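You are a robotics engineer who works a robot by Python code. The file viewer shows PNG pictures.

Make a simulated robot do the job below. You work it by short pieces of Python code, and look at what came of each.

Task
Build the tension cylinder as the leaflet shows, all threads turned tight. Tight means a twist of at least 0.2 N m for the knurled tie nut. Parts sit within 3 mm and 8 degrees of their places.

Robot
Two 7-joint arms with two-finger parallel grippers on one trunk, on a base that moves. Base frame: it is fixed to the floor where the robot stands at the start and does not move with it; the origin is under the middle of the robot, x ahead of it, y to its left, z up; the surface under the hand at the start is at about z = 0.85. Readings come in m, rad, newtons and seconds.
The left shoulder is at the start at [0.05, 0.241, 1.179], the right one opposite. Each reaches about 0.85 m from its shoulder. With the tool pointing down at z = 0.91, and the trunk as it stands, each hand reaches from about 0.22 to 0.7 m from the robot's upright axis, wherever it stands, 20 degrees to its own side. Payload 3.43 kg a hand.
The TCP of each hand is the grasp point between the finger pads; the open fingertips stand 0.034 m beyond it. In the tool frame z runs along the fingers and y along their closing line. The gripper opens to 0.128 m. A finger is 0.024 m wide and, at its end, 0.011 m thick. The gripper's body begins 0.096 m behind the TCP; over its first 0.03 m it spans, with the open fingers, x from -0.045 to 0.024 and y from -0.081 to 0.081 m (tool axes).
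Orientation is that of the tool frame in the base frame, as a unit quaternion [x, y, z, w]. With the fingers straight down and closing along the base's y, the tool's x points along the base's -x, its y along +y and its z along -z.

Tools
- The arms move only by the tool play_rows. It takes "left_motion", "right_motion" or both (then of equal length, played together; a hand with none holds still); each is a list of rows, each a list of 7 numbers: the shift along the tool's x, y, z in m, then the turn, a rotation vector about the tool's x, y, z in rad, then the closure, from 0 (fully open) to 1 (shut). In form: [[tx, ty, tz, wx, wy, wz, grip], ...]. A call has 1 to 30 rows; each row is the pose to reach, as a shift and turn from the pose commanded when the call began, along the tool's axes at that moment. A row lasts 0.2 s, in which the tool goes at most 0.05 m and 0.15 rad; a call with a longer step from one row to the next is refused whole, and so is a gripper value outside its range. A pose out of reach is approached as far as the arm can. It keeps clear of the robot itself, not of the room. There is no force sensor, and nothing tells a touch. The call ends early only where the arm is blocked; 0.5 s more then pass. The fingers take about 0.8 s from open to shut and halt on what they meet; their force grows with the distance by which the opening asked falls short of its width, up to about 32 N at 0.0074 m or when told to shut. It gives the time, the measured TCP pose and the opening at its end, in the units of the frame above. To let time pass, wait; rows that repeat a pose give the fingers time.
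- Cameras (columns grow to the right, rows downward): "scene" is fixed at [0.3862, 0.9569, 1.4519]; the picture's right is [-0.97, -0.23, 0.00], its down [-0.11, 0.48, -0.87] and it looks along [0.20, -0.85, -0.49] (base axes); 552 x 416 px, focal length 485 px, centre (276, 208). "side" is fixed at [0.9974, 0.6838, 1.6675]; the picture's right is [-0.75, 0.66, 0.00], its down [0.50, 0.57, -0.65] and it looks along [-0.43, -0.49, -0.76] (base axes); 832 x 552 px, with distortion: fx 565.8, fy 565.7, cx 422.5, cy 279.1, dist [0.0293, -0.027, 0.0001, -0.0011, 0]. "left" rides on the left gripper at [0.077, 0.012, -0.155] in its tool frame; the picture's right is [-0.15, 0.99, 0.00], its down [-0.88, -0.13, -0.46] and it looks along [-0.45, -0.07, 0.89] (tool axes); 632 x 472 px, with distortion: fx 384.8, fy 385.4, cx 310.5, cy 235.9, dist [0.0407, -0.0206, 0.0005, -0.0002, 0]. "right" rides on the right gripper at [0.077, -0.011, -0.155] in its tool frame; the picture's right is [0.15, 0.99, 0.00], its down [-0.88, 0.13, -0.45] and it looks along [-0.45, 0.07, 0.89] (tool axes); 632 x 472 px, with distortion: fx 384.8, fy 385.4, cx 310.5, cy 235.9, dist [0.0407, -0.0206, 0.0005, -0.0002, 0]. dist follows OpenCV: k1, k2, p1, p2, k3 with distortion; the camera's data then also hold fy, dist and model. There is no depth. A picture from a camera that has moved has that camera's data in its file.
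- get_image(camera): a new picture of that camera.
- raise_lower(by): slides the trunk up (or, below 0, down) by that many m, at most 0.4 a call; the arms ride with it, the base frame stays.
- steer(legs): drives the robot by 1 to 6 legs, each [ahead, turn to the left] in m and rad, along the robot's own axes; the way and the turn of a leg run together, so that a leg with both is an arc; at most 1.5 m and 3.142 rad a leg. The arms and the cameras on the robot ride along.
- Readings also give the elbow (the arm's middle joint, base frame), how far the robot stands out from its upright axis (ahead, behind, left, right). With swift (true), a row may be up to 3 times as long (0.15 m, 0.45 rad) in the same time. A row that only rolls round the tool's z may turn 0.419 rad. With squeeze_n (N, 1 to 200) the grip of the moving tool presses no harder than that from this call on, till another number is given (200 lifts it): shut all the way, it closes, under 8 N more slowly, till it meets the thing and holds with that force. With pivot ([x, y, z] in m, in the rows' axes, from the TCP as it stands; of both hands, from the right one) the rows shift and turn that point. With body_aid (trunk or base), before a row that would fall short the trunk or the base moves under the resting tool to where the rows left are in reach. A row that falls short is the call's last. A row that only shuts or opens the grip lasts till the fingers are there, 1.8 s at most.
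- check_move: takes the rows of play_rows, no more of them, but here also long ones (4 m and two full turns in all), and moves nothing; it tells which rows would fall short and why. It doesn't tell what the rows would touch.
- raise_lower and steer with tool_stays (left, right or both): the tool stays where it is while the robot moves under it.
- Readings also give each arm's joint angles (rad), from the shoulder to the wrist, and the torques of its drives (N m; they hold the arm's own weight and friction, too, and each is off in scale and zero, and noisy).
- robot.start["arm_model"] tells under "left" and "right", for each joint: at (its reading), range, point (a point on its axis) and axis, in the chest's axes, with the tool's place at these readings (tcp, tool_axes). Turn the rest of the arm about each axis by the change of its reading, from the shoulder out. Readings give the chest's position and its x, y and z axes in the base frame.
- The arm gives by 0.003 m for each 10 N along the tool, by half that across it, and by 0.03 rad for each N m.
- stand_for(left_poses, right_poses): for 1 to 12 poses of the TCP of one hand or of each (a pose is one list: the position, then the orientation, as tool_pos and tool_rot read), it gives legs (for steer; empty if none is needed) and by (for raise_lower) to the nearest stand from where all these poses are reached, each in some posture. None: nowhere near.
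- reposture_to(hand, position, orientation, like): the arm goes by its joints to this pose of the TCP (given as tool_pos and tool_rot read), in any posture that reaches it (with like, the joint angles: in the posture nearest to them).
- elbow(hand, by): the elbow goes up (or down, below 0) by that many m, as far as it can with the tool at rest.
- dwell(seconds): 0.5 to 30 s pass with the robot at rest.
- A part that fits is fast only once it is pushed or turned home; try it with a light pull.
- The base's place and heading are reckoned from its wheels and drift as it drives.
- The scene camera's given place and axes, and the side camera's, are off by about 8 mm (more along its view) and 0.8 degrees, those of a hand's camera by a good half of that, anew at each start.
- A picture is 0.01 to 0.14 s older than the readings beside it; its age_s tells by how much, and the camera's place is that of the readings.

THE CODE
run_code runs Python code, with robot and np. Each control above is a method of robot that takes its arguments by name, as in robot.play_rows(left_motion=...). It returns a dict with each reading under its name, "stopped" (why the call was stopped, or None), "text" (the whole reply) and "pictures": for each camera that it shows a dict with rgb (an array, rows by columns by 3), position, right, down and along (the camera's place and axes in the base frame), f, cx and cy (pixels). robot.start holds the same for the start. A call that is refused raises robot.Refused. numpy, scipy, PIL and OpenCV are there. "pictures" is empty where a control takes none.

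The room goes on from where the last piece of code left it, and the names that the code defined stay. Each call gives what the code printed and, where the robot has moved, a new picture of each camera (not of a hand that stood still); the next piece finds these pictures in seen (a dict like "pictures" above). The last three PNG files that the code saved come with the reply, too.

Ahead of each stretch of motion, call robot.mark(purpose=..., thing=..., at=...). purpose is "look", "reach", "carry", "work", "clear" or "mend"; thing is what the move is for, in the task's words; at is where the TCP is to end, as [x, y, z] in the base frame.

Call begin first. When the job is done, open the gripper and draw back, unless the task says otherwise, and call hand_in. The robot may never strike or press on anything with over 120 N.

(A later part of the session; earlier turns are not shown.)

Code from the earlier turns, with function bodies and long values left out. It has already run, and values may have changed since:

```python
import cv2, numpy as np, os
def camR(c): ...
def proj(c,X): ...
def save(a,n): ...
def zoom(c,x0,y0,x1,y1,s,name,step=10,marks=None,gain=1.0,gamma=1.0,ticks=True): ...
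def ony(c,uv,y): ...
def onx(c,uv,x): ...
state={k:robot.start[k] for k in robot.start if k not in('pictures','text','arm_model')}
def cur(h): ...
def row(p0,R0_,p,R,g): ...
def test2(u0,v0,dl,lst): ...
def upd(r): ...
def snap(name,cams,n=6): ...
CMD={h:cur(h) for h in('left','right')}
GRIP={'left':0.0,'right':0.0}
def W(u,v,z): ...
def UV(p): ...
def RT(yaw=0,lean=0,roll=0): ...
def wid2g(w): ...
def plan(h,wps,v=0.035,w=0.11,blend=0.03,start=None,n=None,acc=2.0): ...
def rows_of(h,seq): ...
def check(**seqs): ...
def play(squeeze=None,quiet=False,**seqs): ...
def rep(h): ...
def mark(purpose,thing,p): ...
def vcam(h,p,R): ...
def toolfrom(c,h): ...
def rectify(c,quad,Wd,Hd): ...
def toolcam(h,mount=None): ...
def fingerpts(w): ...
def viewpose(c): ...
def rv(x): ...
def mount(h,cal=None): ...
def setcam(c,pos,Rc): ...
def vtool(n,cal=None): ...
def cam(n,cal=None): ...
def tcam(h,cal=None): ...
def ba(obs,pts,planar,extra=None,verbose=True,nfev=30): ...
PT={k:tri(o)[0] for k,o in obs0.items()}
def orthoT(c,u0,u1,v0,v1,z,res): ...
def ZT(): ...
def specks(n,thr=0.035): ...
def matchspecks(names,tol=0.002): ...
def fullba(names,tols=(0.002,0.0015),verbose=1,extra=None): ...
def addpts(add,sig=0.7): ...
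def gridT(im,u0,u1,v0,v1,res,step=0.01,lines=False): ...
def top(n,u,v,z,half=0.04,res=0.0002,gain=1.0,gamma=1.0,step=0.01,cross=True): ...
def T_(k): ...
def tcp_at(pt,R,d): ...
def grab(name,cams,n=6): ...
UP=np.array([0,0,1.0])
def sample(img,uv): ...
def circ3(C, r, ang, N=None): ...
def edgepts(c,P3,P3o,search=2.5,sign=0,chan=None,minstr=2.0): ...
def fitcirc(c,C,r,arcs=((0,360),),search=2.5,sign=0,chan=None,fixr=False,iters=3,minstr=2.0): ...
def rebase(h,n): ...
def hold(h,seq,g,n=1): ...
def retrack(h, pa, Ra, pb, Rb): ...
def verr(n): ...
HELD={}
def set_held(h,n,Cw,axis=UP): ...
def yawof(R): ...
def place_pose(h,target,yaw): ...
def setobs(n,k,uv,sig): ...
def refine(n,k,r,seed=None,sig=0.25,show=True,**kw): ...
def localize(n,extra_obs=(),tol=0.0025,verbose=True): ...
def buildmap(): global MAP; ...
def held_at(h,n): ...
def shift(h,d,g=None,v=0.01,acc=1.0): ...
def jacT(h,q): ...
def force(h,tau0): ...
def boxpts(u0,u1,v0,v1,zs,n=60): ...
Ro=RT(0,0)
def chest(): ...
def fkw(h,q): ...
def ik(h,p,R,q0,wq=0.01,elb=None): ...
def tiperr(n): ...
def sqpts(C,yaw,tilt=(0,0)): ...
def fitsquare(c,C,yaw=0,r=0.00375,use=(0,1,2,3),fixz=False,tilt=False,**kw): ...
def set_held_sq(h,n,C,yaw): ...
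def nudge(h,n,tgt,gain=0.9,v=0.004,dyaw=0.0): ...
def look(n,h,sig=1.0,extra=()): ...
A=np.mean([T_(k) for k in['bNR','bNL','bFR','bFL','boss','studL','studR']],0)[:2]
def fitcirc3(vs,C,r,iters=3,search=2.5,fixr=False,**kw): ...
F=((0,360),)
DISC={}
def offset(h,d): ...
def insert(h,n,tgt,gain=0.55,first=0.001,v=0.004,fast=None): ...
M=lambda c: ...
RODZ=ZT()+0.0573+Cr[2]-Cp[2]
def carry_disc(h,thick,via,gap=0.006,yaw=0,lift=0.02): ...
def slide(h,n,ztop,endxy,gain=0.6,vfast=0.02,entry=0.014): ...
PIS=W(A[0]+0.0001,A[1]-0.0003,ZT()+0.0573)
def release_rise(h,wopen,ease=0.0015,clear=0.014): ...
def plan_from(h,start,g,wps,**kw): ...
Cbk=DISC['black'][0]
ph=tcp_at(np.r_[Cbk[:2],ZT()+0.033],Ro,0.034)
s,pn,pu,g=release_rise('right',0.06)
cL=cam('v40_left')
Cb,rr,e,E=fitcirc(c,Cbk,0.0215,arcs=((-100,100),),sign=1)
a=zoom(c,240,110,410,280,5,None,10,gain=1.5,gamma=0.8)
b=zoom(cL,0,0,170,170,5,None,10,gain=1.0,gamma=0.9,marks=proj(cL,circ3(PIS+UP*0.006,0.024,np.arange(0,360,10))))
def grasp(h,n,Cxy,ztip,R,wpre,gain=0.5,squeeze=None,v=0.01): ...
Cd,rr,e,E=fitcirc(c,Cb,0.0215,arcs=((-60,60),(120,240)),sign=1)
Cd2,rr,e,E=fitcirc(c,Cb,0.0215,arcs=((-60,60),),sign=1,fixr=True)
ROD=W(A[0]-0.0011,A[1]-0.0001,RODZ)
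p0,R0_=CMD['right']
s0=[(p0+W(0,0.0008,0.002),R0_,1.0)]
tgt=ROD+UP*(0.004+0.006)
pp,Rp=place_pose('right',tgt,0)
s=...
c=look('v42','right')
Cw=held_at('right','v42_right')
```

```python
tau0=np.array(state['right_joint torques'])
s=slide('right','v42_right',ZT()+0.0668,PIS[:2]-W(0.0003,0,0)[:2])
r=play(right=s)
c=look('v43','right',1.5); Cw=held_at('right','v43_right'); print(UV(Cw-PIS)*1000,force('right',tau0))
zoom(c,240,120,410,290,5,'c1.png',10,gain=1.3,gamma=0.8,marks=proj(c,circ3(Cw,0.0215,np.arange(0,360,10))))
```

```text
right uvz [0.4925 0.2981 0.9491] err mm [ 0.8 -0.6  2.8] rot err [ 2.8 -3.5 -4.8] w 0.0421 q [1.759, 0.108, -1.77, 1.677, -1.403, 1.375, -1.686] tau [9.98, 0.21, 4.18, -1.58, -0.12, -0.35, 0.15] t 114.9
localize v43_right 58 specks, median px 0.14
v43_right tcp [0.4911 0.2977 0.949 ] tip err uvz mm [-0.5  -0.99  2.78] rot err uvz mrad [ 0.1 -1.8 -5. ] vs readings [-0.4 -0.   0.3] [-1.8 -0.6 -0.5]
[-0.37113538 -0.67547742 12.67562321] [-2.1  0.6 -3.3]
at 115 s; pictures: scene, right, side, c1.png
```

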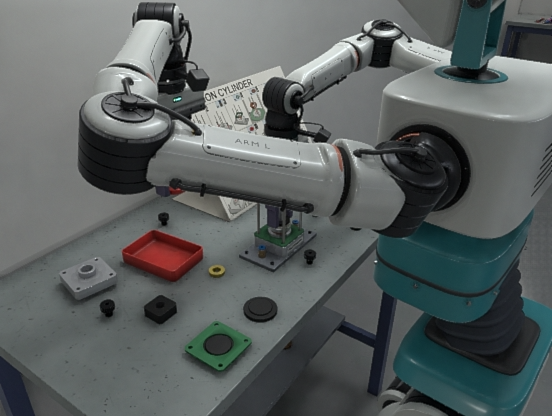

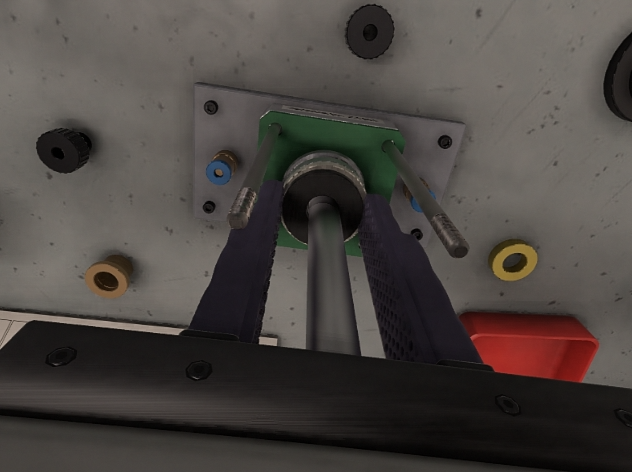

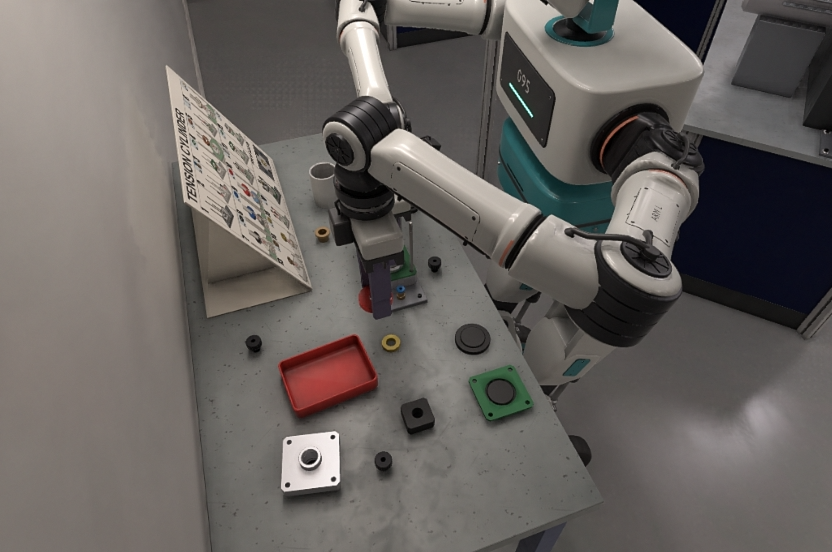

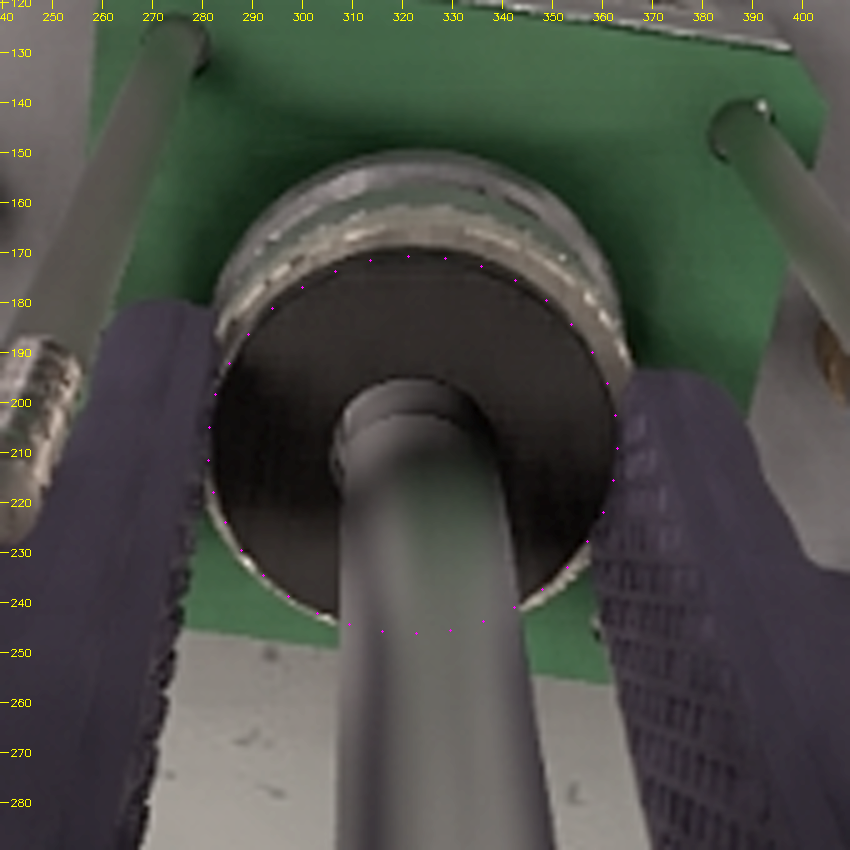

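```python
Cbl=DISC['blue'][0]; ph=tcp_at(np.r_[Cbl[:2],ZT()+0.036],Ro,0.034)
s,pn,pu,g=release_rise('right',0.056,ease=0.0028); R0_=CMD['right'][1]
s+=plan_from('right',(pn,R0_),g,[(pn+UP*0.01,R0_,None,0.012),(pu+UP*0.012,R0_,None,0.04),(W(0.465,0.20,pu[2]+0.005),Ro,None),(ph+W(0,0.01,0.05),Ro,wid2g(0.066)),(ph,Ro,None,0.02)],v=0.045)
print(len(s),check(right=s))
mark('reach','blue disc',ph-UP*0.027)
r=play(right=s)
c=look('v44','right')
grab('v44',['left']); localize('v44_left'); cL=cam('v44_left')
Cb,rr,e,E=fitcirc(c,Cbl,0.024,arcs=((-100,100),),chan=(-1,0,1),sign=-1); print(UV(Cb),rr,e)
zoom(cL,0,20,110,130,9,'c1.png',10,gain=1.0,gamma=0.8,marks=proj(cL,circ3(PIS+UP*0.0105,0.0215,np.arange(0,360,10))))
```

```text
18 every row is in reach
right uvz [0.3911 0.0483 0.9197] err mm [ 0.4 -0.6  0.2] rot err [-2.   0.4 -4.8] w 0.0662 q [1.702, 1.054, -1.843, 2.395, -1.644, 1.417, -1.881] tau [7.69, -0.47, 4.51, -0.13, 0.0, -0.11, 0.18] t 119.5
localize v44_right 50 specks, median px 0.09
v44_right tcp [0.3906 0.0485 0.92  ] tip err uvz mm [-0.22 -0.57  0.43] rot err uvz mrad [-2.   0.3 -5. ] vs readings [-0.7  0.5 -0.4] [ 0.2 -0.2 -0. ]
localize v44_left 70 specks, median px 0.11
v44_left tcp [0.5699 0.5105 1.0908] tip err uvz mm [-0.02  0.61  0.81] rot err uvz mrad [ 2.  -2.4  0.8] vs readings [ 0.6 -0.1  0.8] [-1.1  0.9  0.5]
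[0.39070752 0.04901783 0.86503758] 0.024135529849447685 0.0743406074105516
at 120 s; pictures: scene, right, side, c1.png
```

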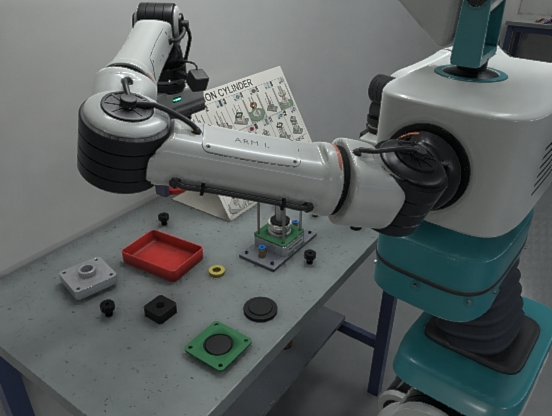

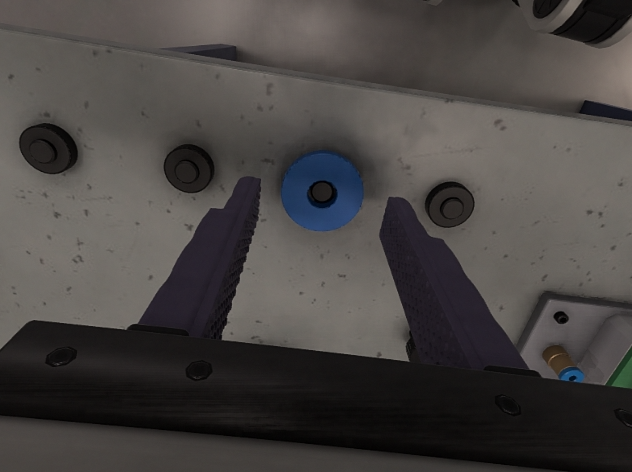

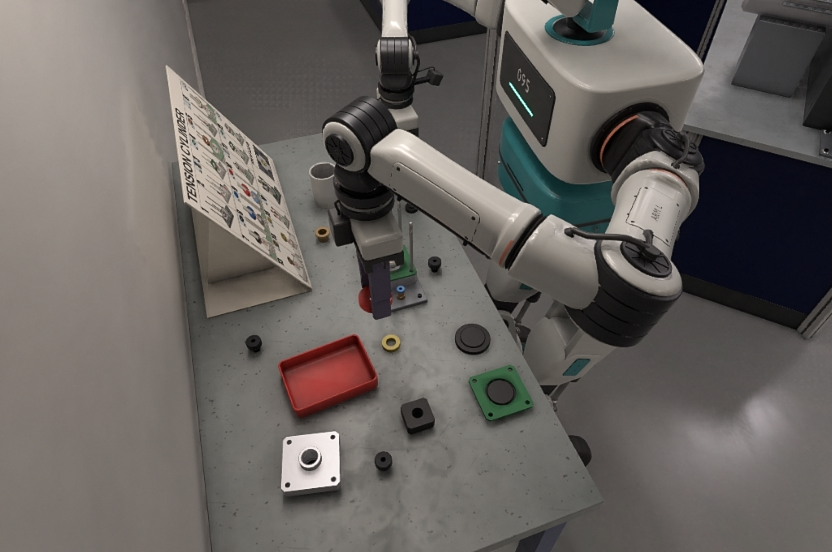

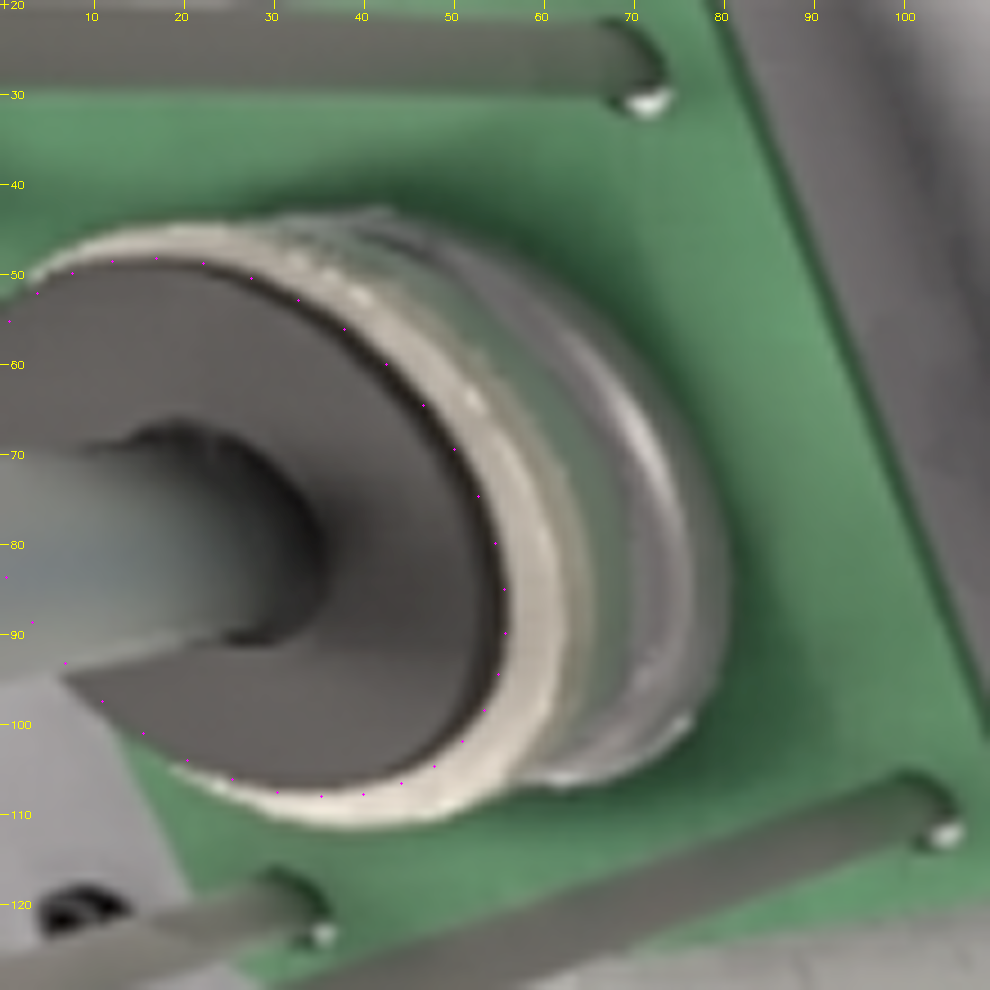

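```python
r=grasp('right','v44_right',Cb,ZT()+0.009,Ro,0.06,squeeze=200)
c=look('v45','right')
Cd,rr,e,E=fitcirc(c,Cb,0.024,arcs=((-60,60),),chan=(-1,0,1),sign=-1,fixr=True); print(UV(Cd),rr,e)
Cd2,rr,e,E=fitcirc(c,Cb,0.0087,chan=(0,0,1),sign=1); print(UV(Cd2),rr,e)
set_held('right','v45_right',(Cd+Cd2)/2); print(HELD['right']['pt'])
```

```text
right uvz [0.3915 0.048  0.8922] err mm [ 0.6 -1.3 -0.1] rot err [-3.6  2.7  1.5] w 0.047 q [1.63, 1.038, -1.881, 2.375, -1.738, 1.372, -1.88] tau [7.59, -0.67, 4.6, 0.29, -0.01, -0.15, 0.19] t 122.0
localize v45_right 31 specks, median px 0.11
v45_right tcp [0.3909 0.0489 0.8915] tip err uvz mm [ 0.01 -0.49 -0.79] rot err uvz mrad [-1.8  1.6  2. ] vs readings [-0.1  0.3 -0.4] [ 0.9 -0.1 -0.2]
[0.39098502 0.04885636 0.86503758] 0.024 0.07729376993313845
[0.39091025 0.04894246 0.86503758] 0.008737550915670937 0.15991082232267845
[-1.10641413e-04  7.60375706e-05  2.65019574e-02]
at 122 s; pictures: scene, right, side
```

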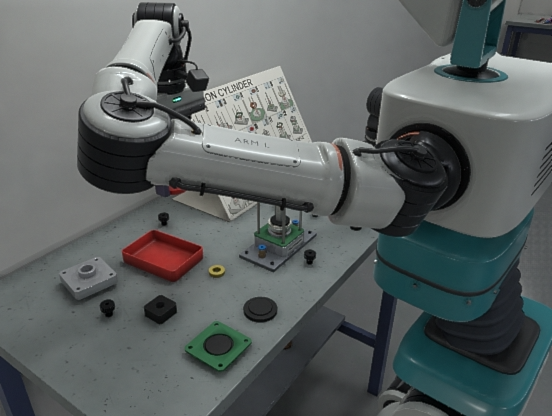

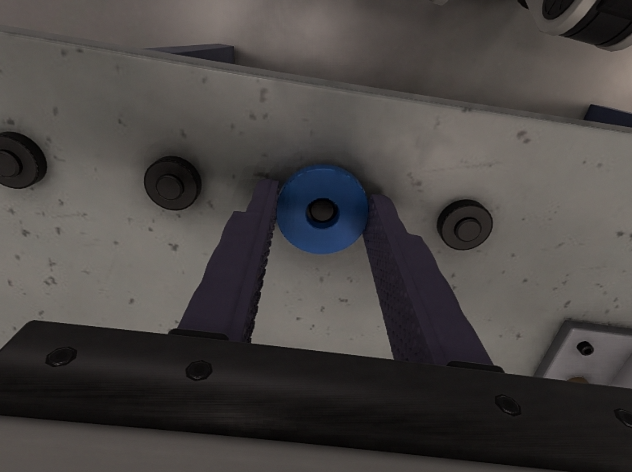

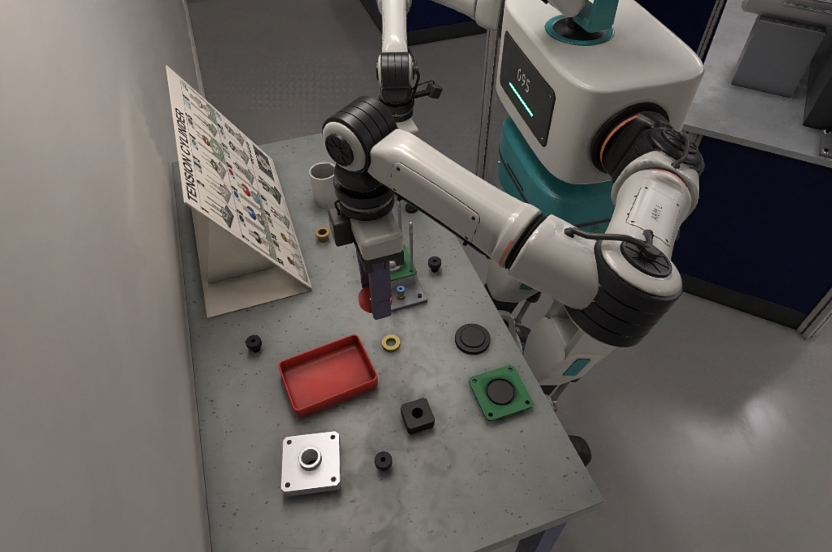

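```python
s,tgt=carry_disc('right',0.008,(0.445,0.195))
print(len(s),check(right=s))
mark('carry','blue disc',s[-1][0]-UP*0.125)
r=play(right=s)
c=look('v46','right'); Cw=held_at('right','v46_right'); print(UV(Cw-tgt)*1000)
zoom(c,250,130,400,280,7,'c1.png',10,gain=1.2,gamma=0.8,marks=np.vstack([proj(c,circ3(ROD,0.0054,np.arange(0,360,15))),proj(c,circ3(Cw,0.024,np.arange(0,360,10)))]))
```

```text
16 every row is in reach
right uvz [0.4912 0.2984 1.0778] err mm [ 1.3 -0.3 -1.6] rot err [-2.5  0.6  1.5] w 0.047 q [1.946, 0.115, -1.58, 1.585, -1.196, 1.6, -1.752] tau [11.48, 1.24, 5.84, -2.75, 0.06, -0.12, 0.17] t 125.7
localize v46_right 91 specks, median px 0.11
v46_right tcp [0.4901 0.2984 1.079 ] tip err uvz mm [ 0.24 -0.3  -0.41] rot err uvz mrad [ 0.3 -0.6  1.8] vs readings [-0.3  0.7  0. ] [ 1.3 -0.3  0.1]
[ 0.24136914 -0.29717029 -0.40909564]
at 126 s; pictures: scene, right, side, c1.png
```

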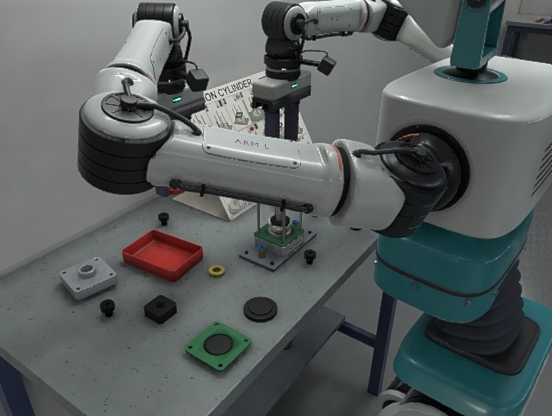

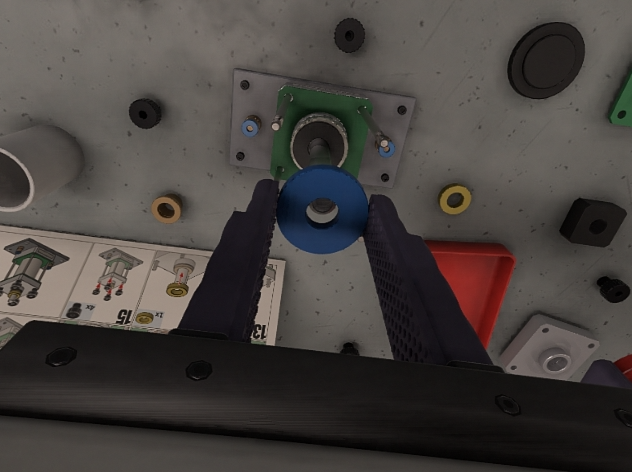

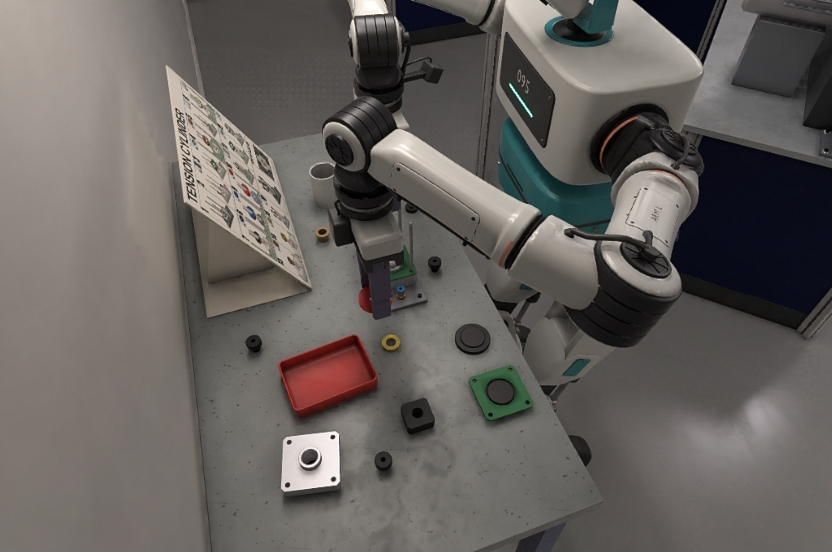

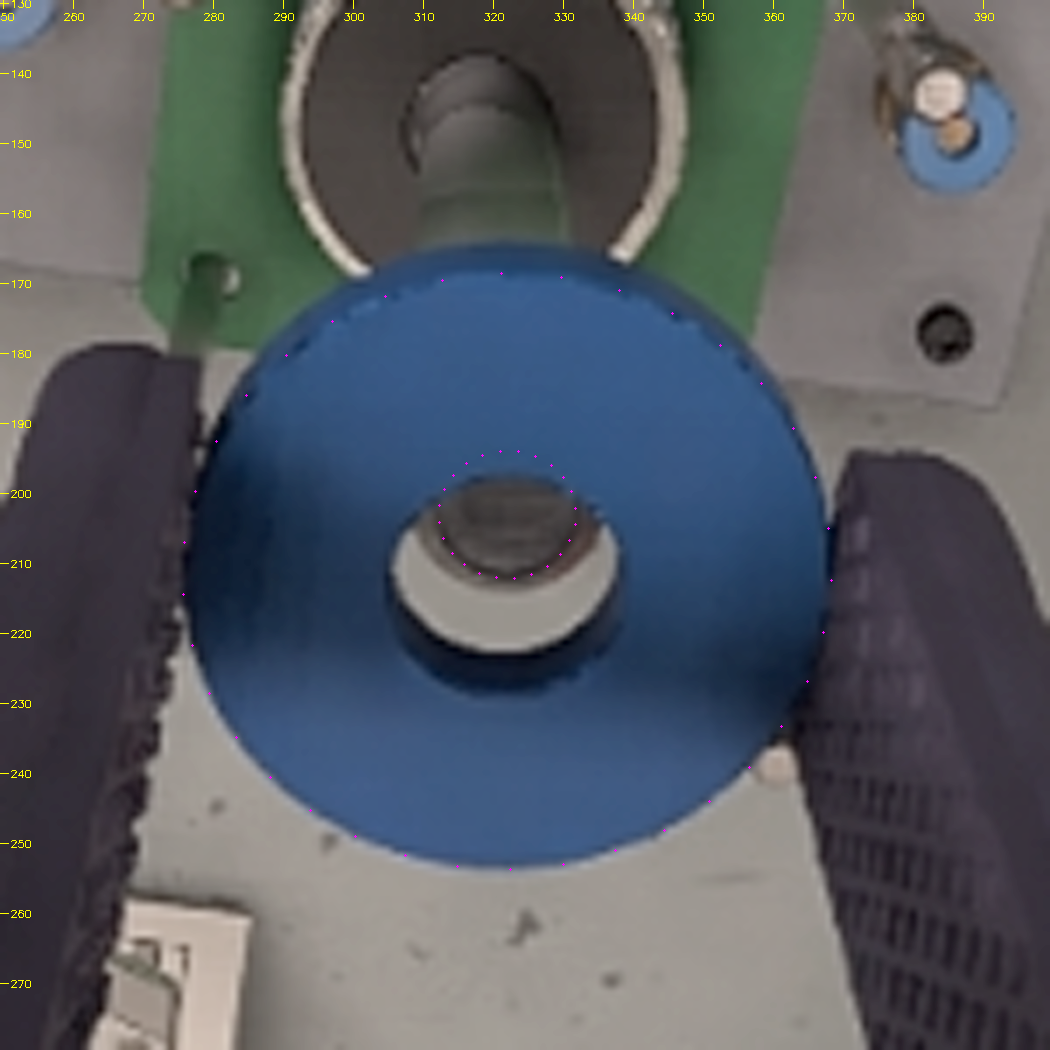

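```python
tau0=np.array(state['right_joint torques'])
s=slide('right','v46_right',ZT()+0.074,W(A[0]-0.0003,A[1]+0.0002,0)[:2])
r=play(right=s)
c=look('v47','right',1.5); Cw=held_at('right','v47_right'); print(UV(Cw-W(A[0],A[1],ZT()))*1000,force('right',tau0))
Cd,rr,e,E=fitcirc(c,Cw,0.024,arcs=((-60,-25),(25,60),(120,240)),chan=(-1,0,1),sign=-1); print(UV(Cd-Cw)*1000,rr,e)
zoom(c,240,120,410,290,5,'c1.png',10,gain=1.3,gamma=0.8,marks=proj(c,circ3(Cw,0.024,np.arange(0,360,10))))
```

```text
right uvz [0.4904 0.2998 0.9543] err mm [-0.1  0.6  3.8] rot err [-0.9 -1.8  1.5] w 0.047 q [1.77, 0.101, -1.768, 1.67, -1.388, 1.379, -1.696] tau [9.95, 0.38, 3.74, -0.72, -0.05, -0.64, 0.24] t 128.3
localize v47_right 62 specks, median px 0.14
v47_right tcp [0.4902 0.2998 0.9533] tip err uvz mm [-0.29  0.59  2.83] rot err uvz mrad [ 1.2 -1.2  2.1] vs readings [-0.   0.3 -0.6] [0.5 0.6 0.2]
[-0.7431737   0.96444817 77.24362382] [-2.5 -0.3 -4.8]
[-0.51162484 -0.15077769  0.        ] 0.02447449765929603 0.19842227313263608
at 128 s; pictures: scene, right, side, c1.png
```

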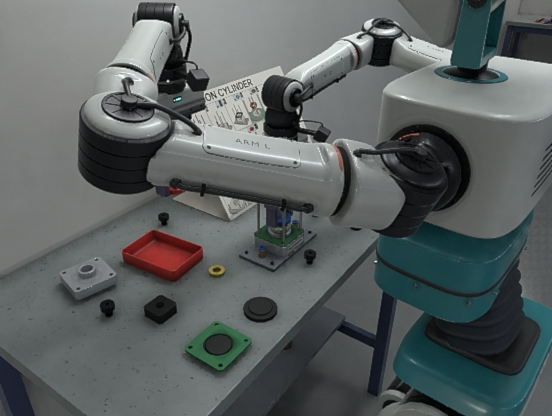

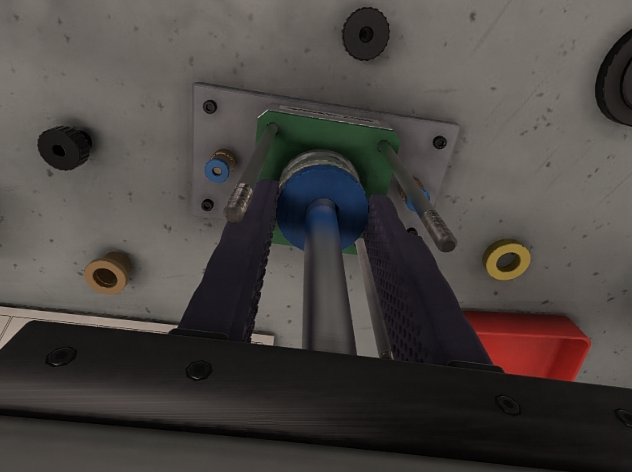

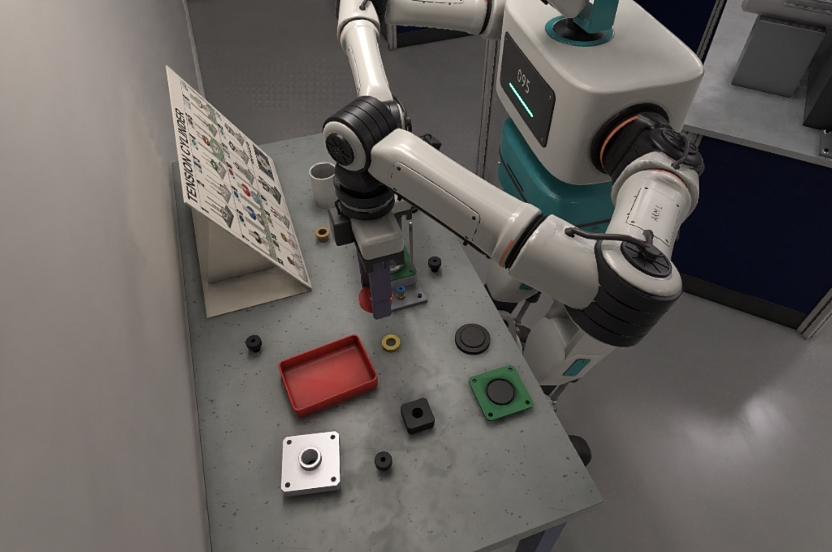

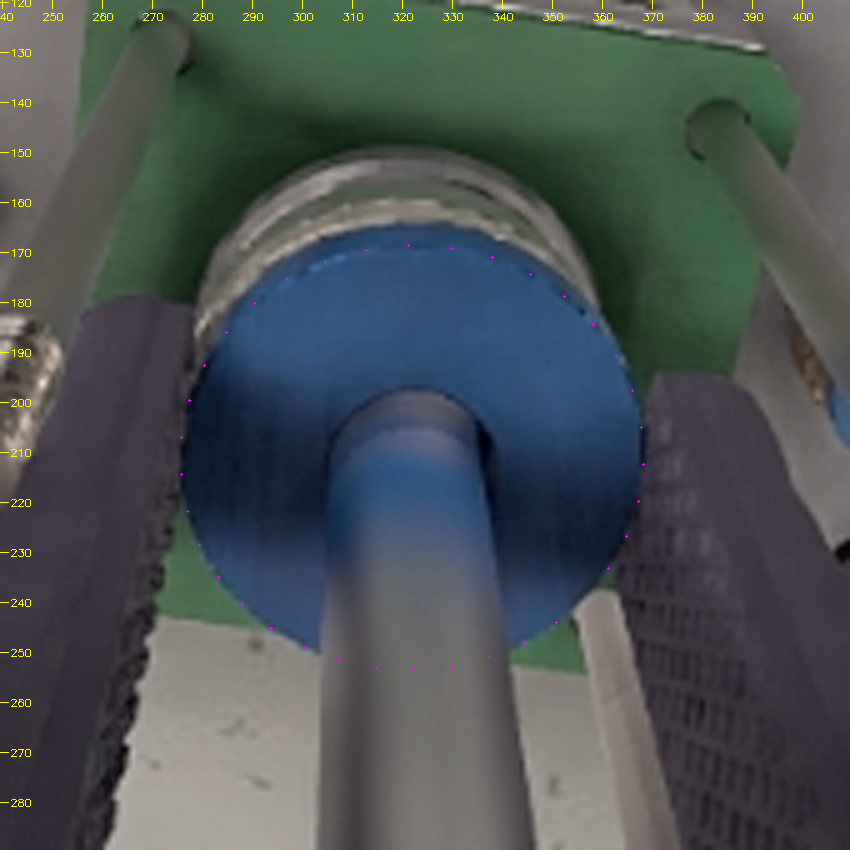

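```python
r=play(right=shift('right',W(0.0003,-0.0007,0.003),v=0.004))
c=look('v48','right',1.5); Cw=held_at('right','v48_right'); print(UV(Cw-W(A[0],A[1],ZT()))*1000,force('right',tau0))
```

```text
right uvz [0.4901 0.2997 0.9545] err mm [-0.7  1.2  1. ] rot err [ 2.3 -6.4  1.5] w 0.047 q [1.772, 0.103, -1.768, 1.676, -1.389, 1.379, -1.693] tau [11.41, 0.86, 5.16, -0.88, 0.19, -0.24, 0.22] t 129.0
localize v48_right 62 specks, median px 0.15
v48_right tcp [0.49   0.2996 0.9535] tip err uvz mm [-0.82  1.16  0.  ] rot err uvz mrad [ 1.4 -2.2  2.1] vs readings [-0.   0.4 -0.6] [-1.8  1.6  0.1]
[-0.96963676  0.83656404 77.4137866 ] [-3.3 -1.5  0.5]
at 129 s; pictures: scene, side
```

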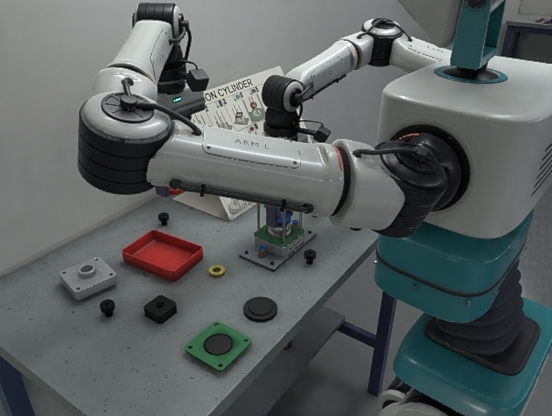

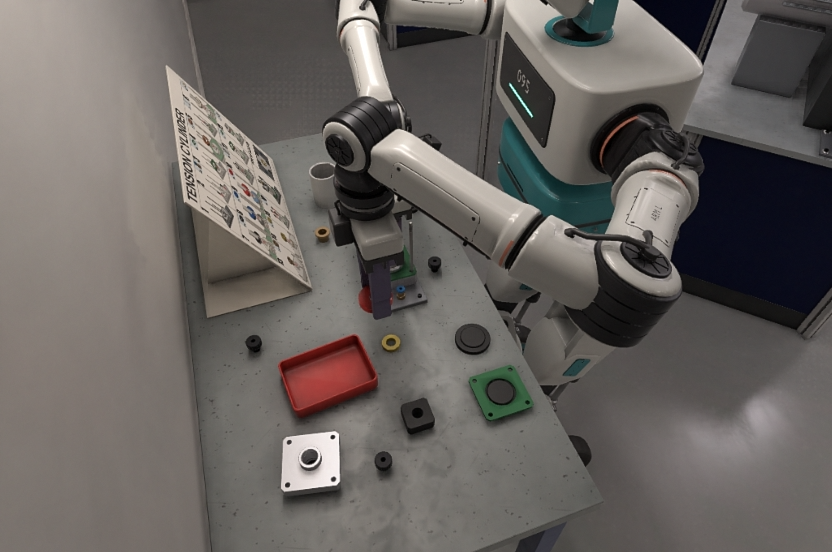

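```python
r=play(right=shift('right',W(0.0002,0,0.0015),v=0.004))
c=look('v49','right',1.5); Cw=held_at('right','v49_right'); print(UV(Cw-W(A[0],A[1],ZT()))*1000,force('right',tau0))
```

```text
right uvz [0.4913 0.2986 0.9534] err mm [ 0.3  0.  -1.6] rot err [ 1.4 -0.2  1.5] w 0.047 q [1.772, 0.106, -1.766, 1.674, -1.384, 1.382, -1.698] tau [12.35, 1.18, 6.08, -1.2, -0.02, -0.15, 0.19] t 129.5
localize v49_right 62 specks, median px 0.15
v49_right tcp [0.4904 0.2983 0.9545] tip err uvz mm [-0.66 -0.25 -0.43] rot err uvz mrad [0.2 0.7 2.4] vs readings [-0.5 -0.2  0.5] [-0.6  0.6  0.3]
[-0.59895306 -0.5741268  78.47409966] [-2.8 -1.5  3.2]
at 130 s; pictures: scene, side
```

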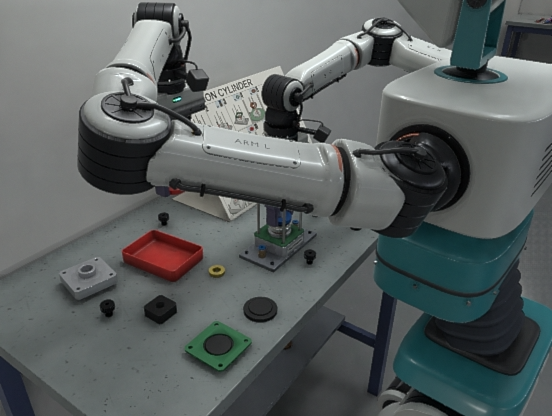

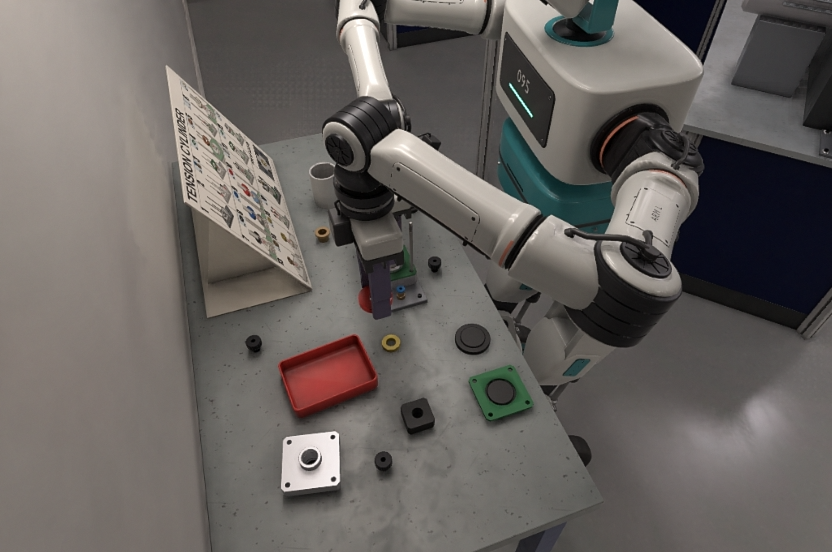

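```python
p0,R0_=CMD['right']; d=W(0.0003,0.0003,0)
s=[(p0+d-UP*0.001,R0_,1.0),(p0+d-UP*0.004,R0_,1.0),(p0+d-UP*0.0065,R0_,1.0),(p0+d-UP*0.0065,R0_,1.0)]
pn=p0+d-UP*0.0015; g=wid2g(0.06)
s+=[(pn,R0_,1.0),(pn,R0_,g)]
Cba,rba=fitcirc3({'v1_right':F,'v46_right':((-20,200),),'v34_left':F,'v0_right':((60,260),)},PT['barrel'],0.025,sign=1,search=2)
Cbo,rbo=fitcirc3({'v1_right':((-120,60),),'v34_left':((-150,30),)},Cba,0.028,sign=-1,search=2)
pu=np.r_[pn[:2],RODZ+0.014+0.034]
ph=tcp_at(np.r_[Cba[:2],Cba[2]+0.012],Ro,0.034)
s2=plan_from('right',(pn,R0_),g,[(pn+UP*0.01,R0_,None,0.012),(pu+UP*0.012,R0_,None,0.04),(W(0.51,0.20,pu[2]+0.005),Ro,None),(ph+W(0,0.01,0.04),Ro,wid2g(0.08)),(ph,Ro,None,0.02)],v=0.045)
print(len(s+s2),check(right=s+s2+[(ph-UP*0.04,Ro,0.4)]))
```

```text
circle [0.5536 0.0399 0.9289] h 0.0793 r 25.22 e 0.14
circle [0.5538 0.0398 0.9297] h 0.0802 r 28.66 e 0.06
21 every row is in reach
at 130 s; pictures: scene, side
```

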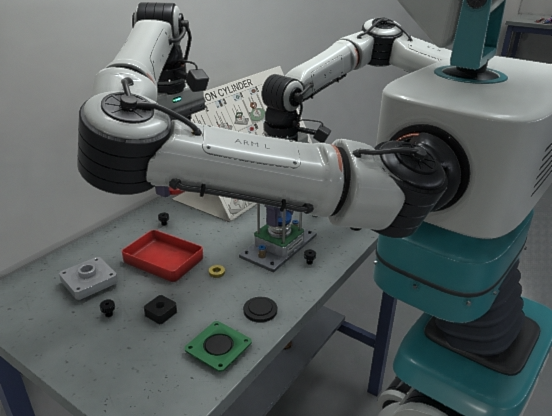

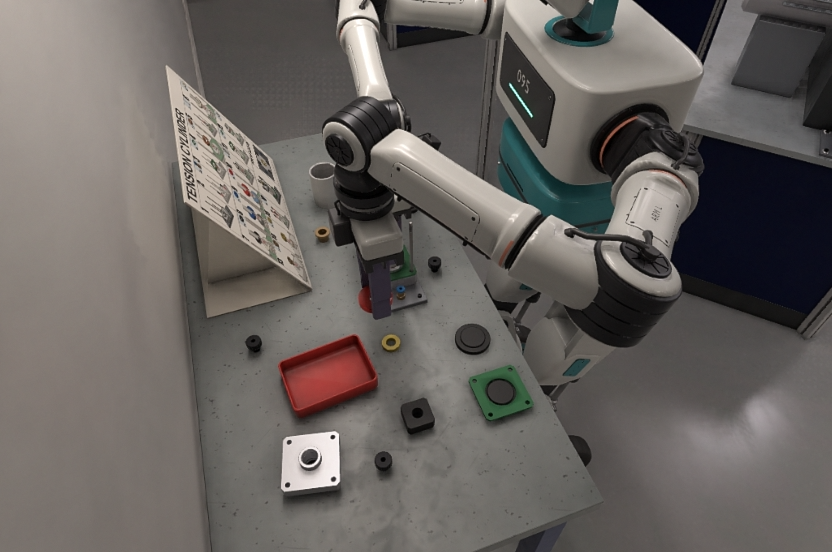

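```python
mark('work','blue disc',s[2][0])
r=play(right=s[:4]); print(force('right',tau0),UV(cur('right')[0]))
mark('reach','barrel',ph-UP*0.04)
r=play(right=s[4:]+s2)
c=look('v50','right')
grab('v50',['left']); localize('v50_left'); cL=cam('v50_left')
Cb,rr,e,E=fitcirc(cL,W(A[0],A[1],ZT()+0.0772),0.024,arcs=((-30,40),(160,200)),chan=(-1,0,1),sign=-1,fixr=True); print((UV(Cb)[:2]-A)*1000,rr,e)
a=zoom(cL,0,20,110,130,8,None,10,gain=1.0,gamma=0.8,marks=proj(cL,circ3(W(A[0],A[1],ZT()+0.0772),0.024,np.arange(0,360,10))))
b=zoom(c,230,100,406,276,5,None,10,gain=1.2,gamma=0.8,marks=np.vstack([proj(c,circ3(Cbo,r_,np.arange(0,360,10))) for r_ in(0.025,0.0286)])); save(np.hstack([a,b]),'c1.png')
```

```text
right uvz [0.4917 0.2988 0.9523] err mm [ 0.3 -0.   3.8] rot err [ 3.  -2.5  1.5] w 0.047 q [1.768, 0.103, -1.768, 1.667, -1.389, 1.379, -1.7] tau [8.52, 0.12, 2.95, -1.61, -0.18, -0.58, 0.21] t 130.4
[-0.5  1.1 -9.4] [0.49167261 0.29880048 0.9523    ]
right uvz [0.5524 0.0378 0.9752] err mm [-1.2 -2.2  0.3] rot err [-2.3 -1.6 -2.8] w 0.0805 q [1.775, 0.785, -1.751, 1.756, -1.438, 1.511, -2.271] tau [12.11, -0.68, 5.91, -0.83, -0.12, -0.21, 0.23] t 134.3
localize v50_right 61 specks, median px 0.13
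v50_right tcp [0.5521 0.039  0.9751] tip err uvz mm [-1.49 -0.96  0.25] rot err uvz mrad [-2.1 -1.1 -1.8] vs readings [-0.   0.5  0.1] [-1.   0.3  0.3]
localize v50_left 68 specks, median px 0.13
v50_left tcp [0.57   0.5105 1.0911] tip err uvz mm [0.1  0.52 1.12] rot err uvz mrad [ 1.9 -2.4  0.8] vs readings [-0.2  0.1  0.7] [-1.1  1.1  0.5]
[0.71283223 0.45871224] 0.024 0.15522542927206223
at 134 s; pictures: scene, right, side, c1.png
```

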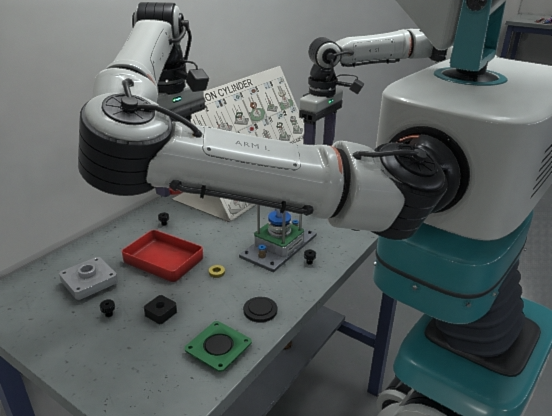

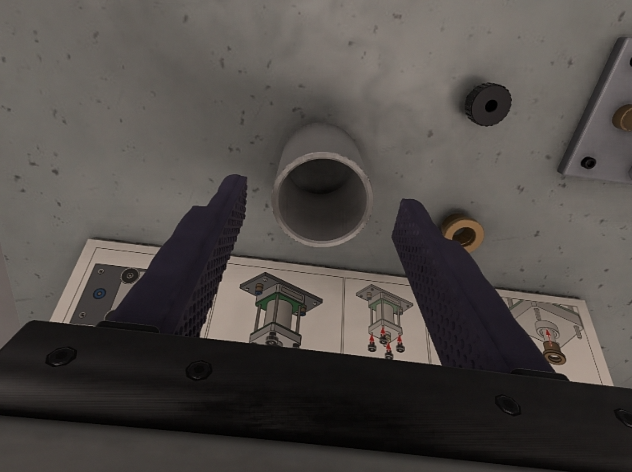

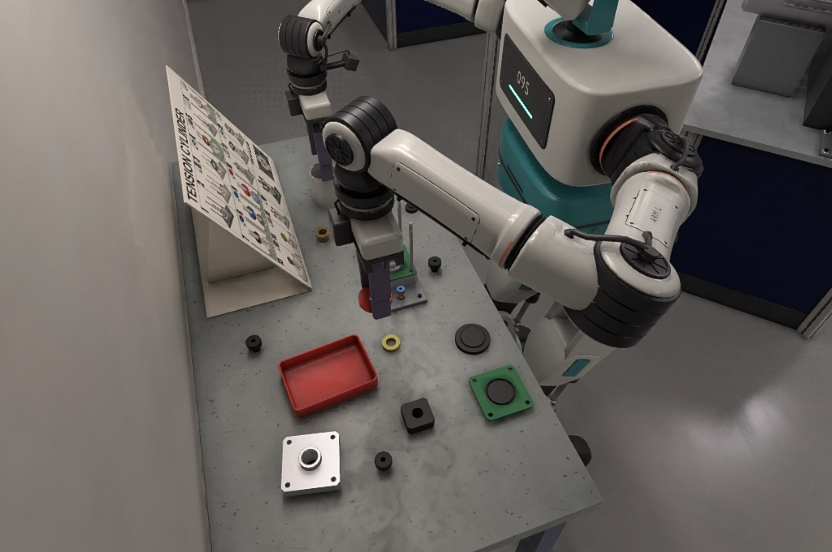

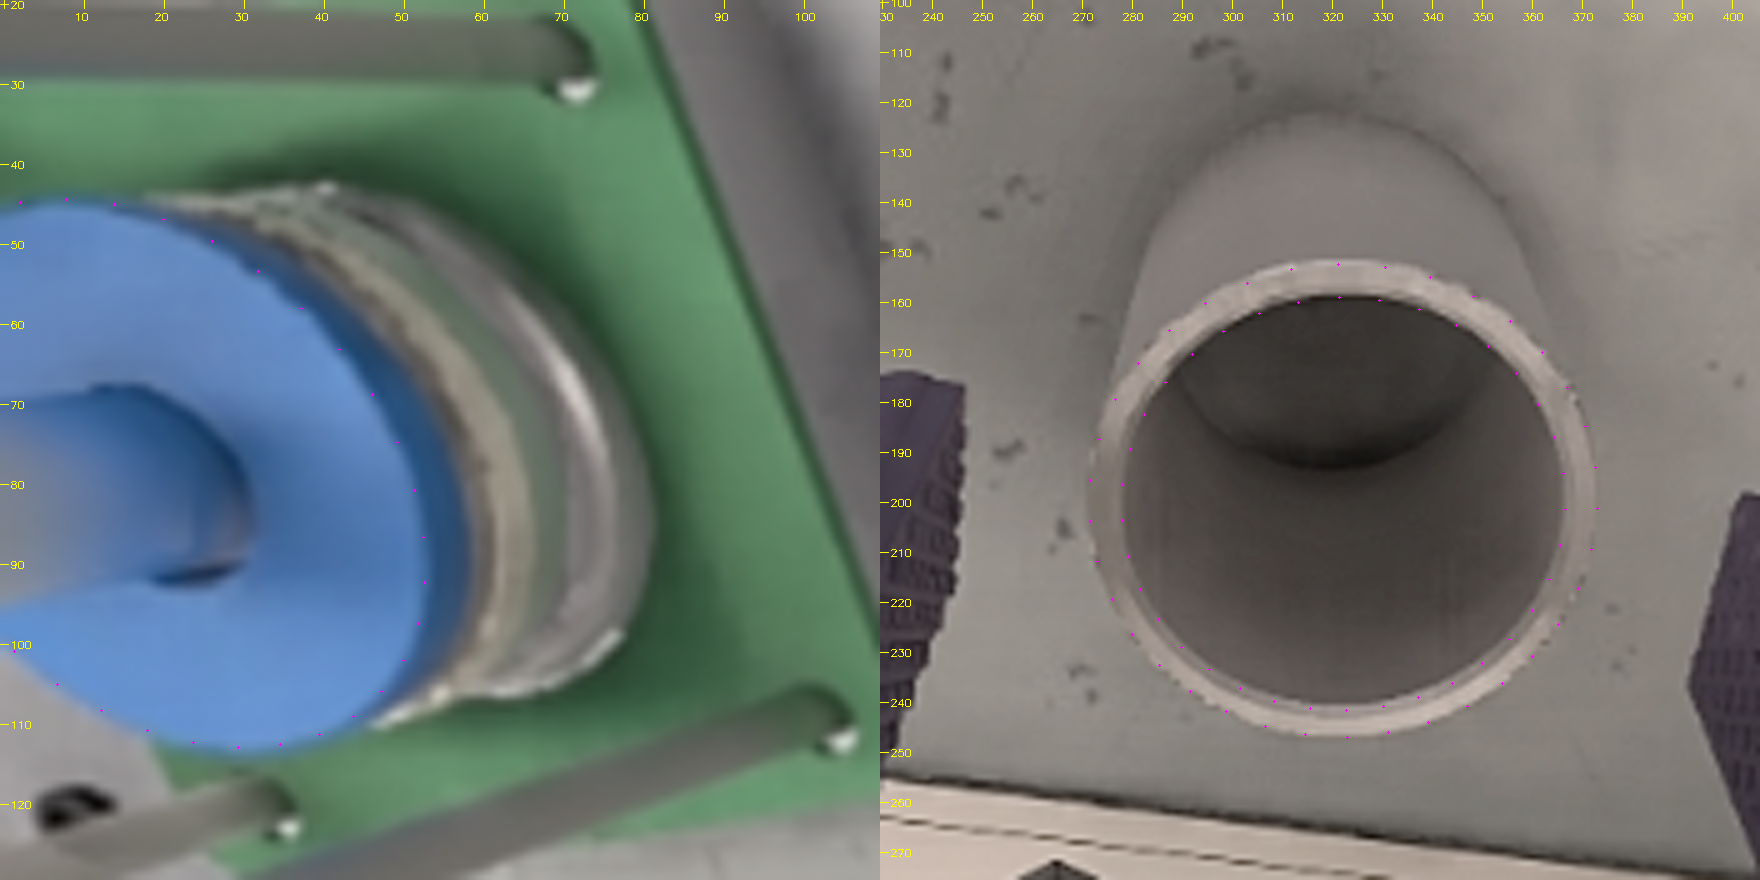

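```python
sL,tgt=carry_disc('left',0.0085,None,lift=0)
pg=tcp_at(np.r_[Cbo[:2],ZT()+0.048],Ro,0.034)-0.5*tiperr('v50_right')
sR=plan('right',[(pg,Ro,wid2g(0.072))],v=0.015); sR=hold('right',sR,wid2g(0.072),1); sR=hold('right',sR,1.0,max(4,len(sL)-len(sR)))
print(len(sL),len(sR),check(left=sL+[sL[-1]]*(len(sR)-len(sL)),right=sR)); print(np.array([UV(x[0]) for x in sL]).round(3).tolist())
mark('carry','red disc',sL[-1][0]-UP*0.115)
r=play(left=sL,right=sR)
cL=look('v51','left'); c=look('v51','right'); Cw=held_at('left','v51_left'); print(UV(Cw-tgt)*1000)
Cb1,rr,e,E=fitcirc(c,Cbo,0.025,sign=1); print(UV(Cb1),rr,e)
Cb2,rr,e,E=fitcirc(c,Cbo,0.0287,arcs=((-60,60),(120,240)),sign=-1); print(UV(Cb2),rr,e)
a=zoom(cL,240,130,390,280,6,None,10,gain=1.1,gamma=0.8,marks=np.vstack([proj(cL,circ3(ROD,0.0054,np.arange(0,360,15))),proj(cL,circ3(Cw,0.0235,np.arange(0,360,10)))]))
b=zoom(c,235,120,415,300,5,None,10,gain=1.2,gamma=0.8,marks=np.vstack([proj(c,circ3(np.r_[Cb2[:2],z],0.0287,np.arange(0,360,10))) for z in(ZT(),Cb2[2])])); save(np.hstack([a,b]),'c1.png')
```

```text
12 12 every row is in reach
[[0.567, 0.503, 1.09], [0.56, 0.484, 1.091], [0.55, 0.457, 1.091], [0.539, 0.43, 1.092], [0.529, 0.403, 1.093], [0.519, 0.376, 1.094], [0.508, 0.349, 1.094], [0.498, 0.323, 1.095], [0.491, 0.305, 1.093], [0.489, 0.299, 1.087], [0.489, 0.299, 1.081], [0.489, 0.299, 1.08]]
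left uvz [0.4897 0.3    1.081 ] err mm [0.9 1.3 1.5] rot err [-0.5  4.2  1.4] w 0.0449 q [1.934, 0.374, -1.564, 1.798, -1.21, 1.625, -1.621] tau [12.23, 0.76, 6.69, -2.52, -0.01, 0.06, -0.03] t 137.2
right uvz [0.5542 0.0386 0.9295] err mm [-0.3 -1.7 -1.9] rot err [-2.   0.4 -2.8] w 0.0574 q [1.686, 0.775, -1.785, 1.749, -1.515, 1.428, -2.264] tau [12.15, -0.55, 5.95, -0.74, -0.04, -0.12, 0.16] t 137.2
localize v51_left 93 specks, median px 0.13
v51_left tcp [0.4896 0.2999 1.0804] tip err uvz mm [0.76 1.06 0.88] rot err uvz mrad [-3.5  2.2  1.6] vs readings [ 0.4  0.4 -1. ] [-1.4 -1.  -0.4]
localize v51_right 44 specks, median px 0.15
v51_right tcp [0.5539 0.0397 0.9303] tip err uvz mm [-0.66 -0.75 -1.09] rot err uvz mrad [-4.3  0.3 -1.9] vs readings [-0.1  0.1  0.5] [-1.7 -0.1  0. ]
[0.76566575 1.07888814 0.87359811]
[0.55318644 0.03956202 0.92970521] 0.024836480426695687 0.11435998639510803
[0.55356001 0.03970865 0.92970521] 0.02881215289359937 0.30189294375411896
at 137 s; pictures: scene, right, left, side, c1.png
```

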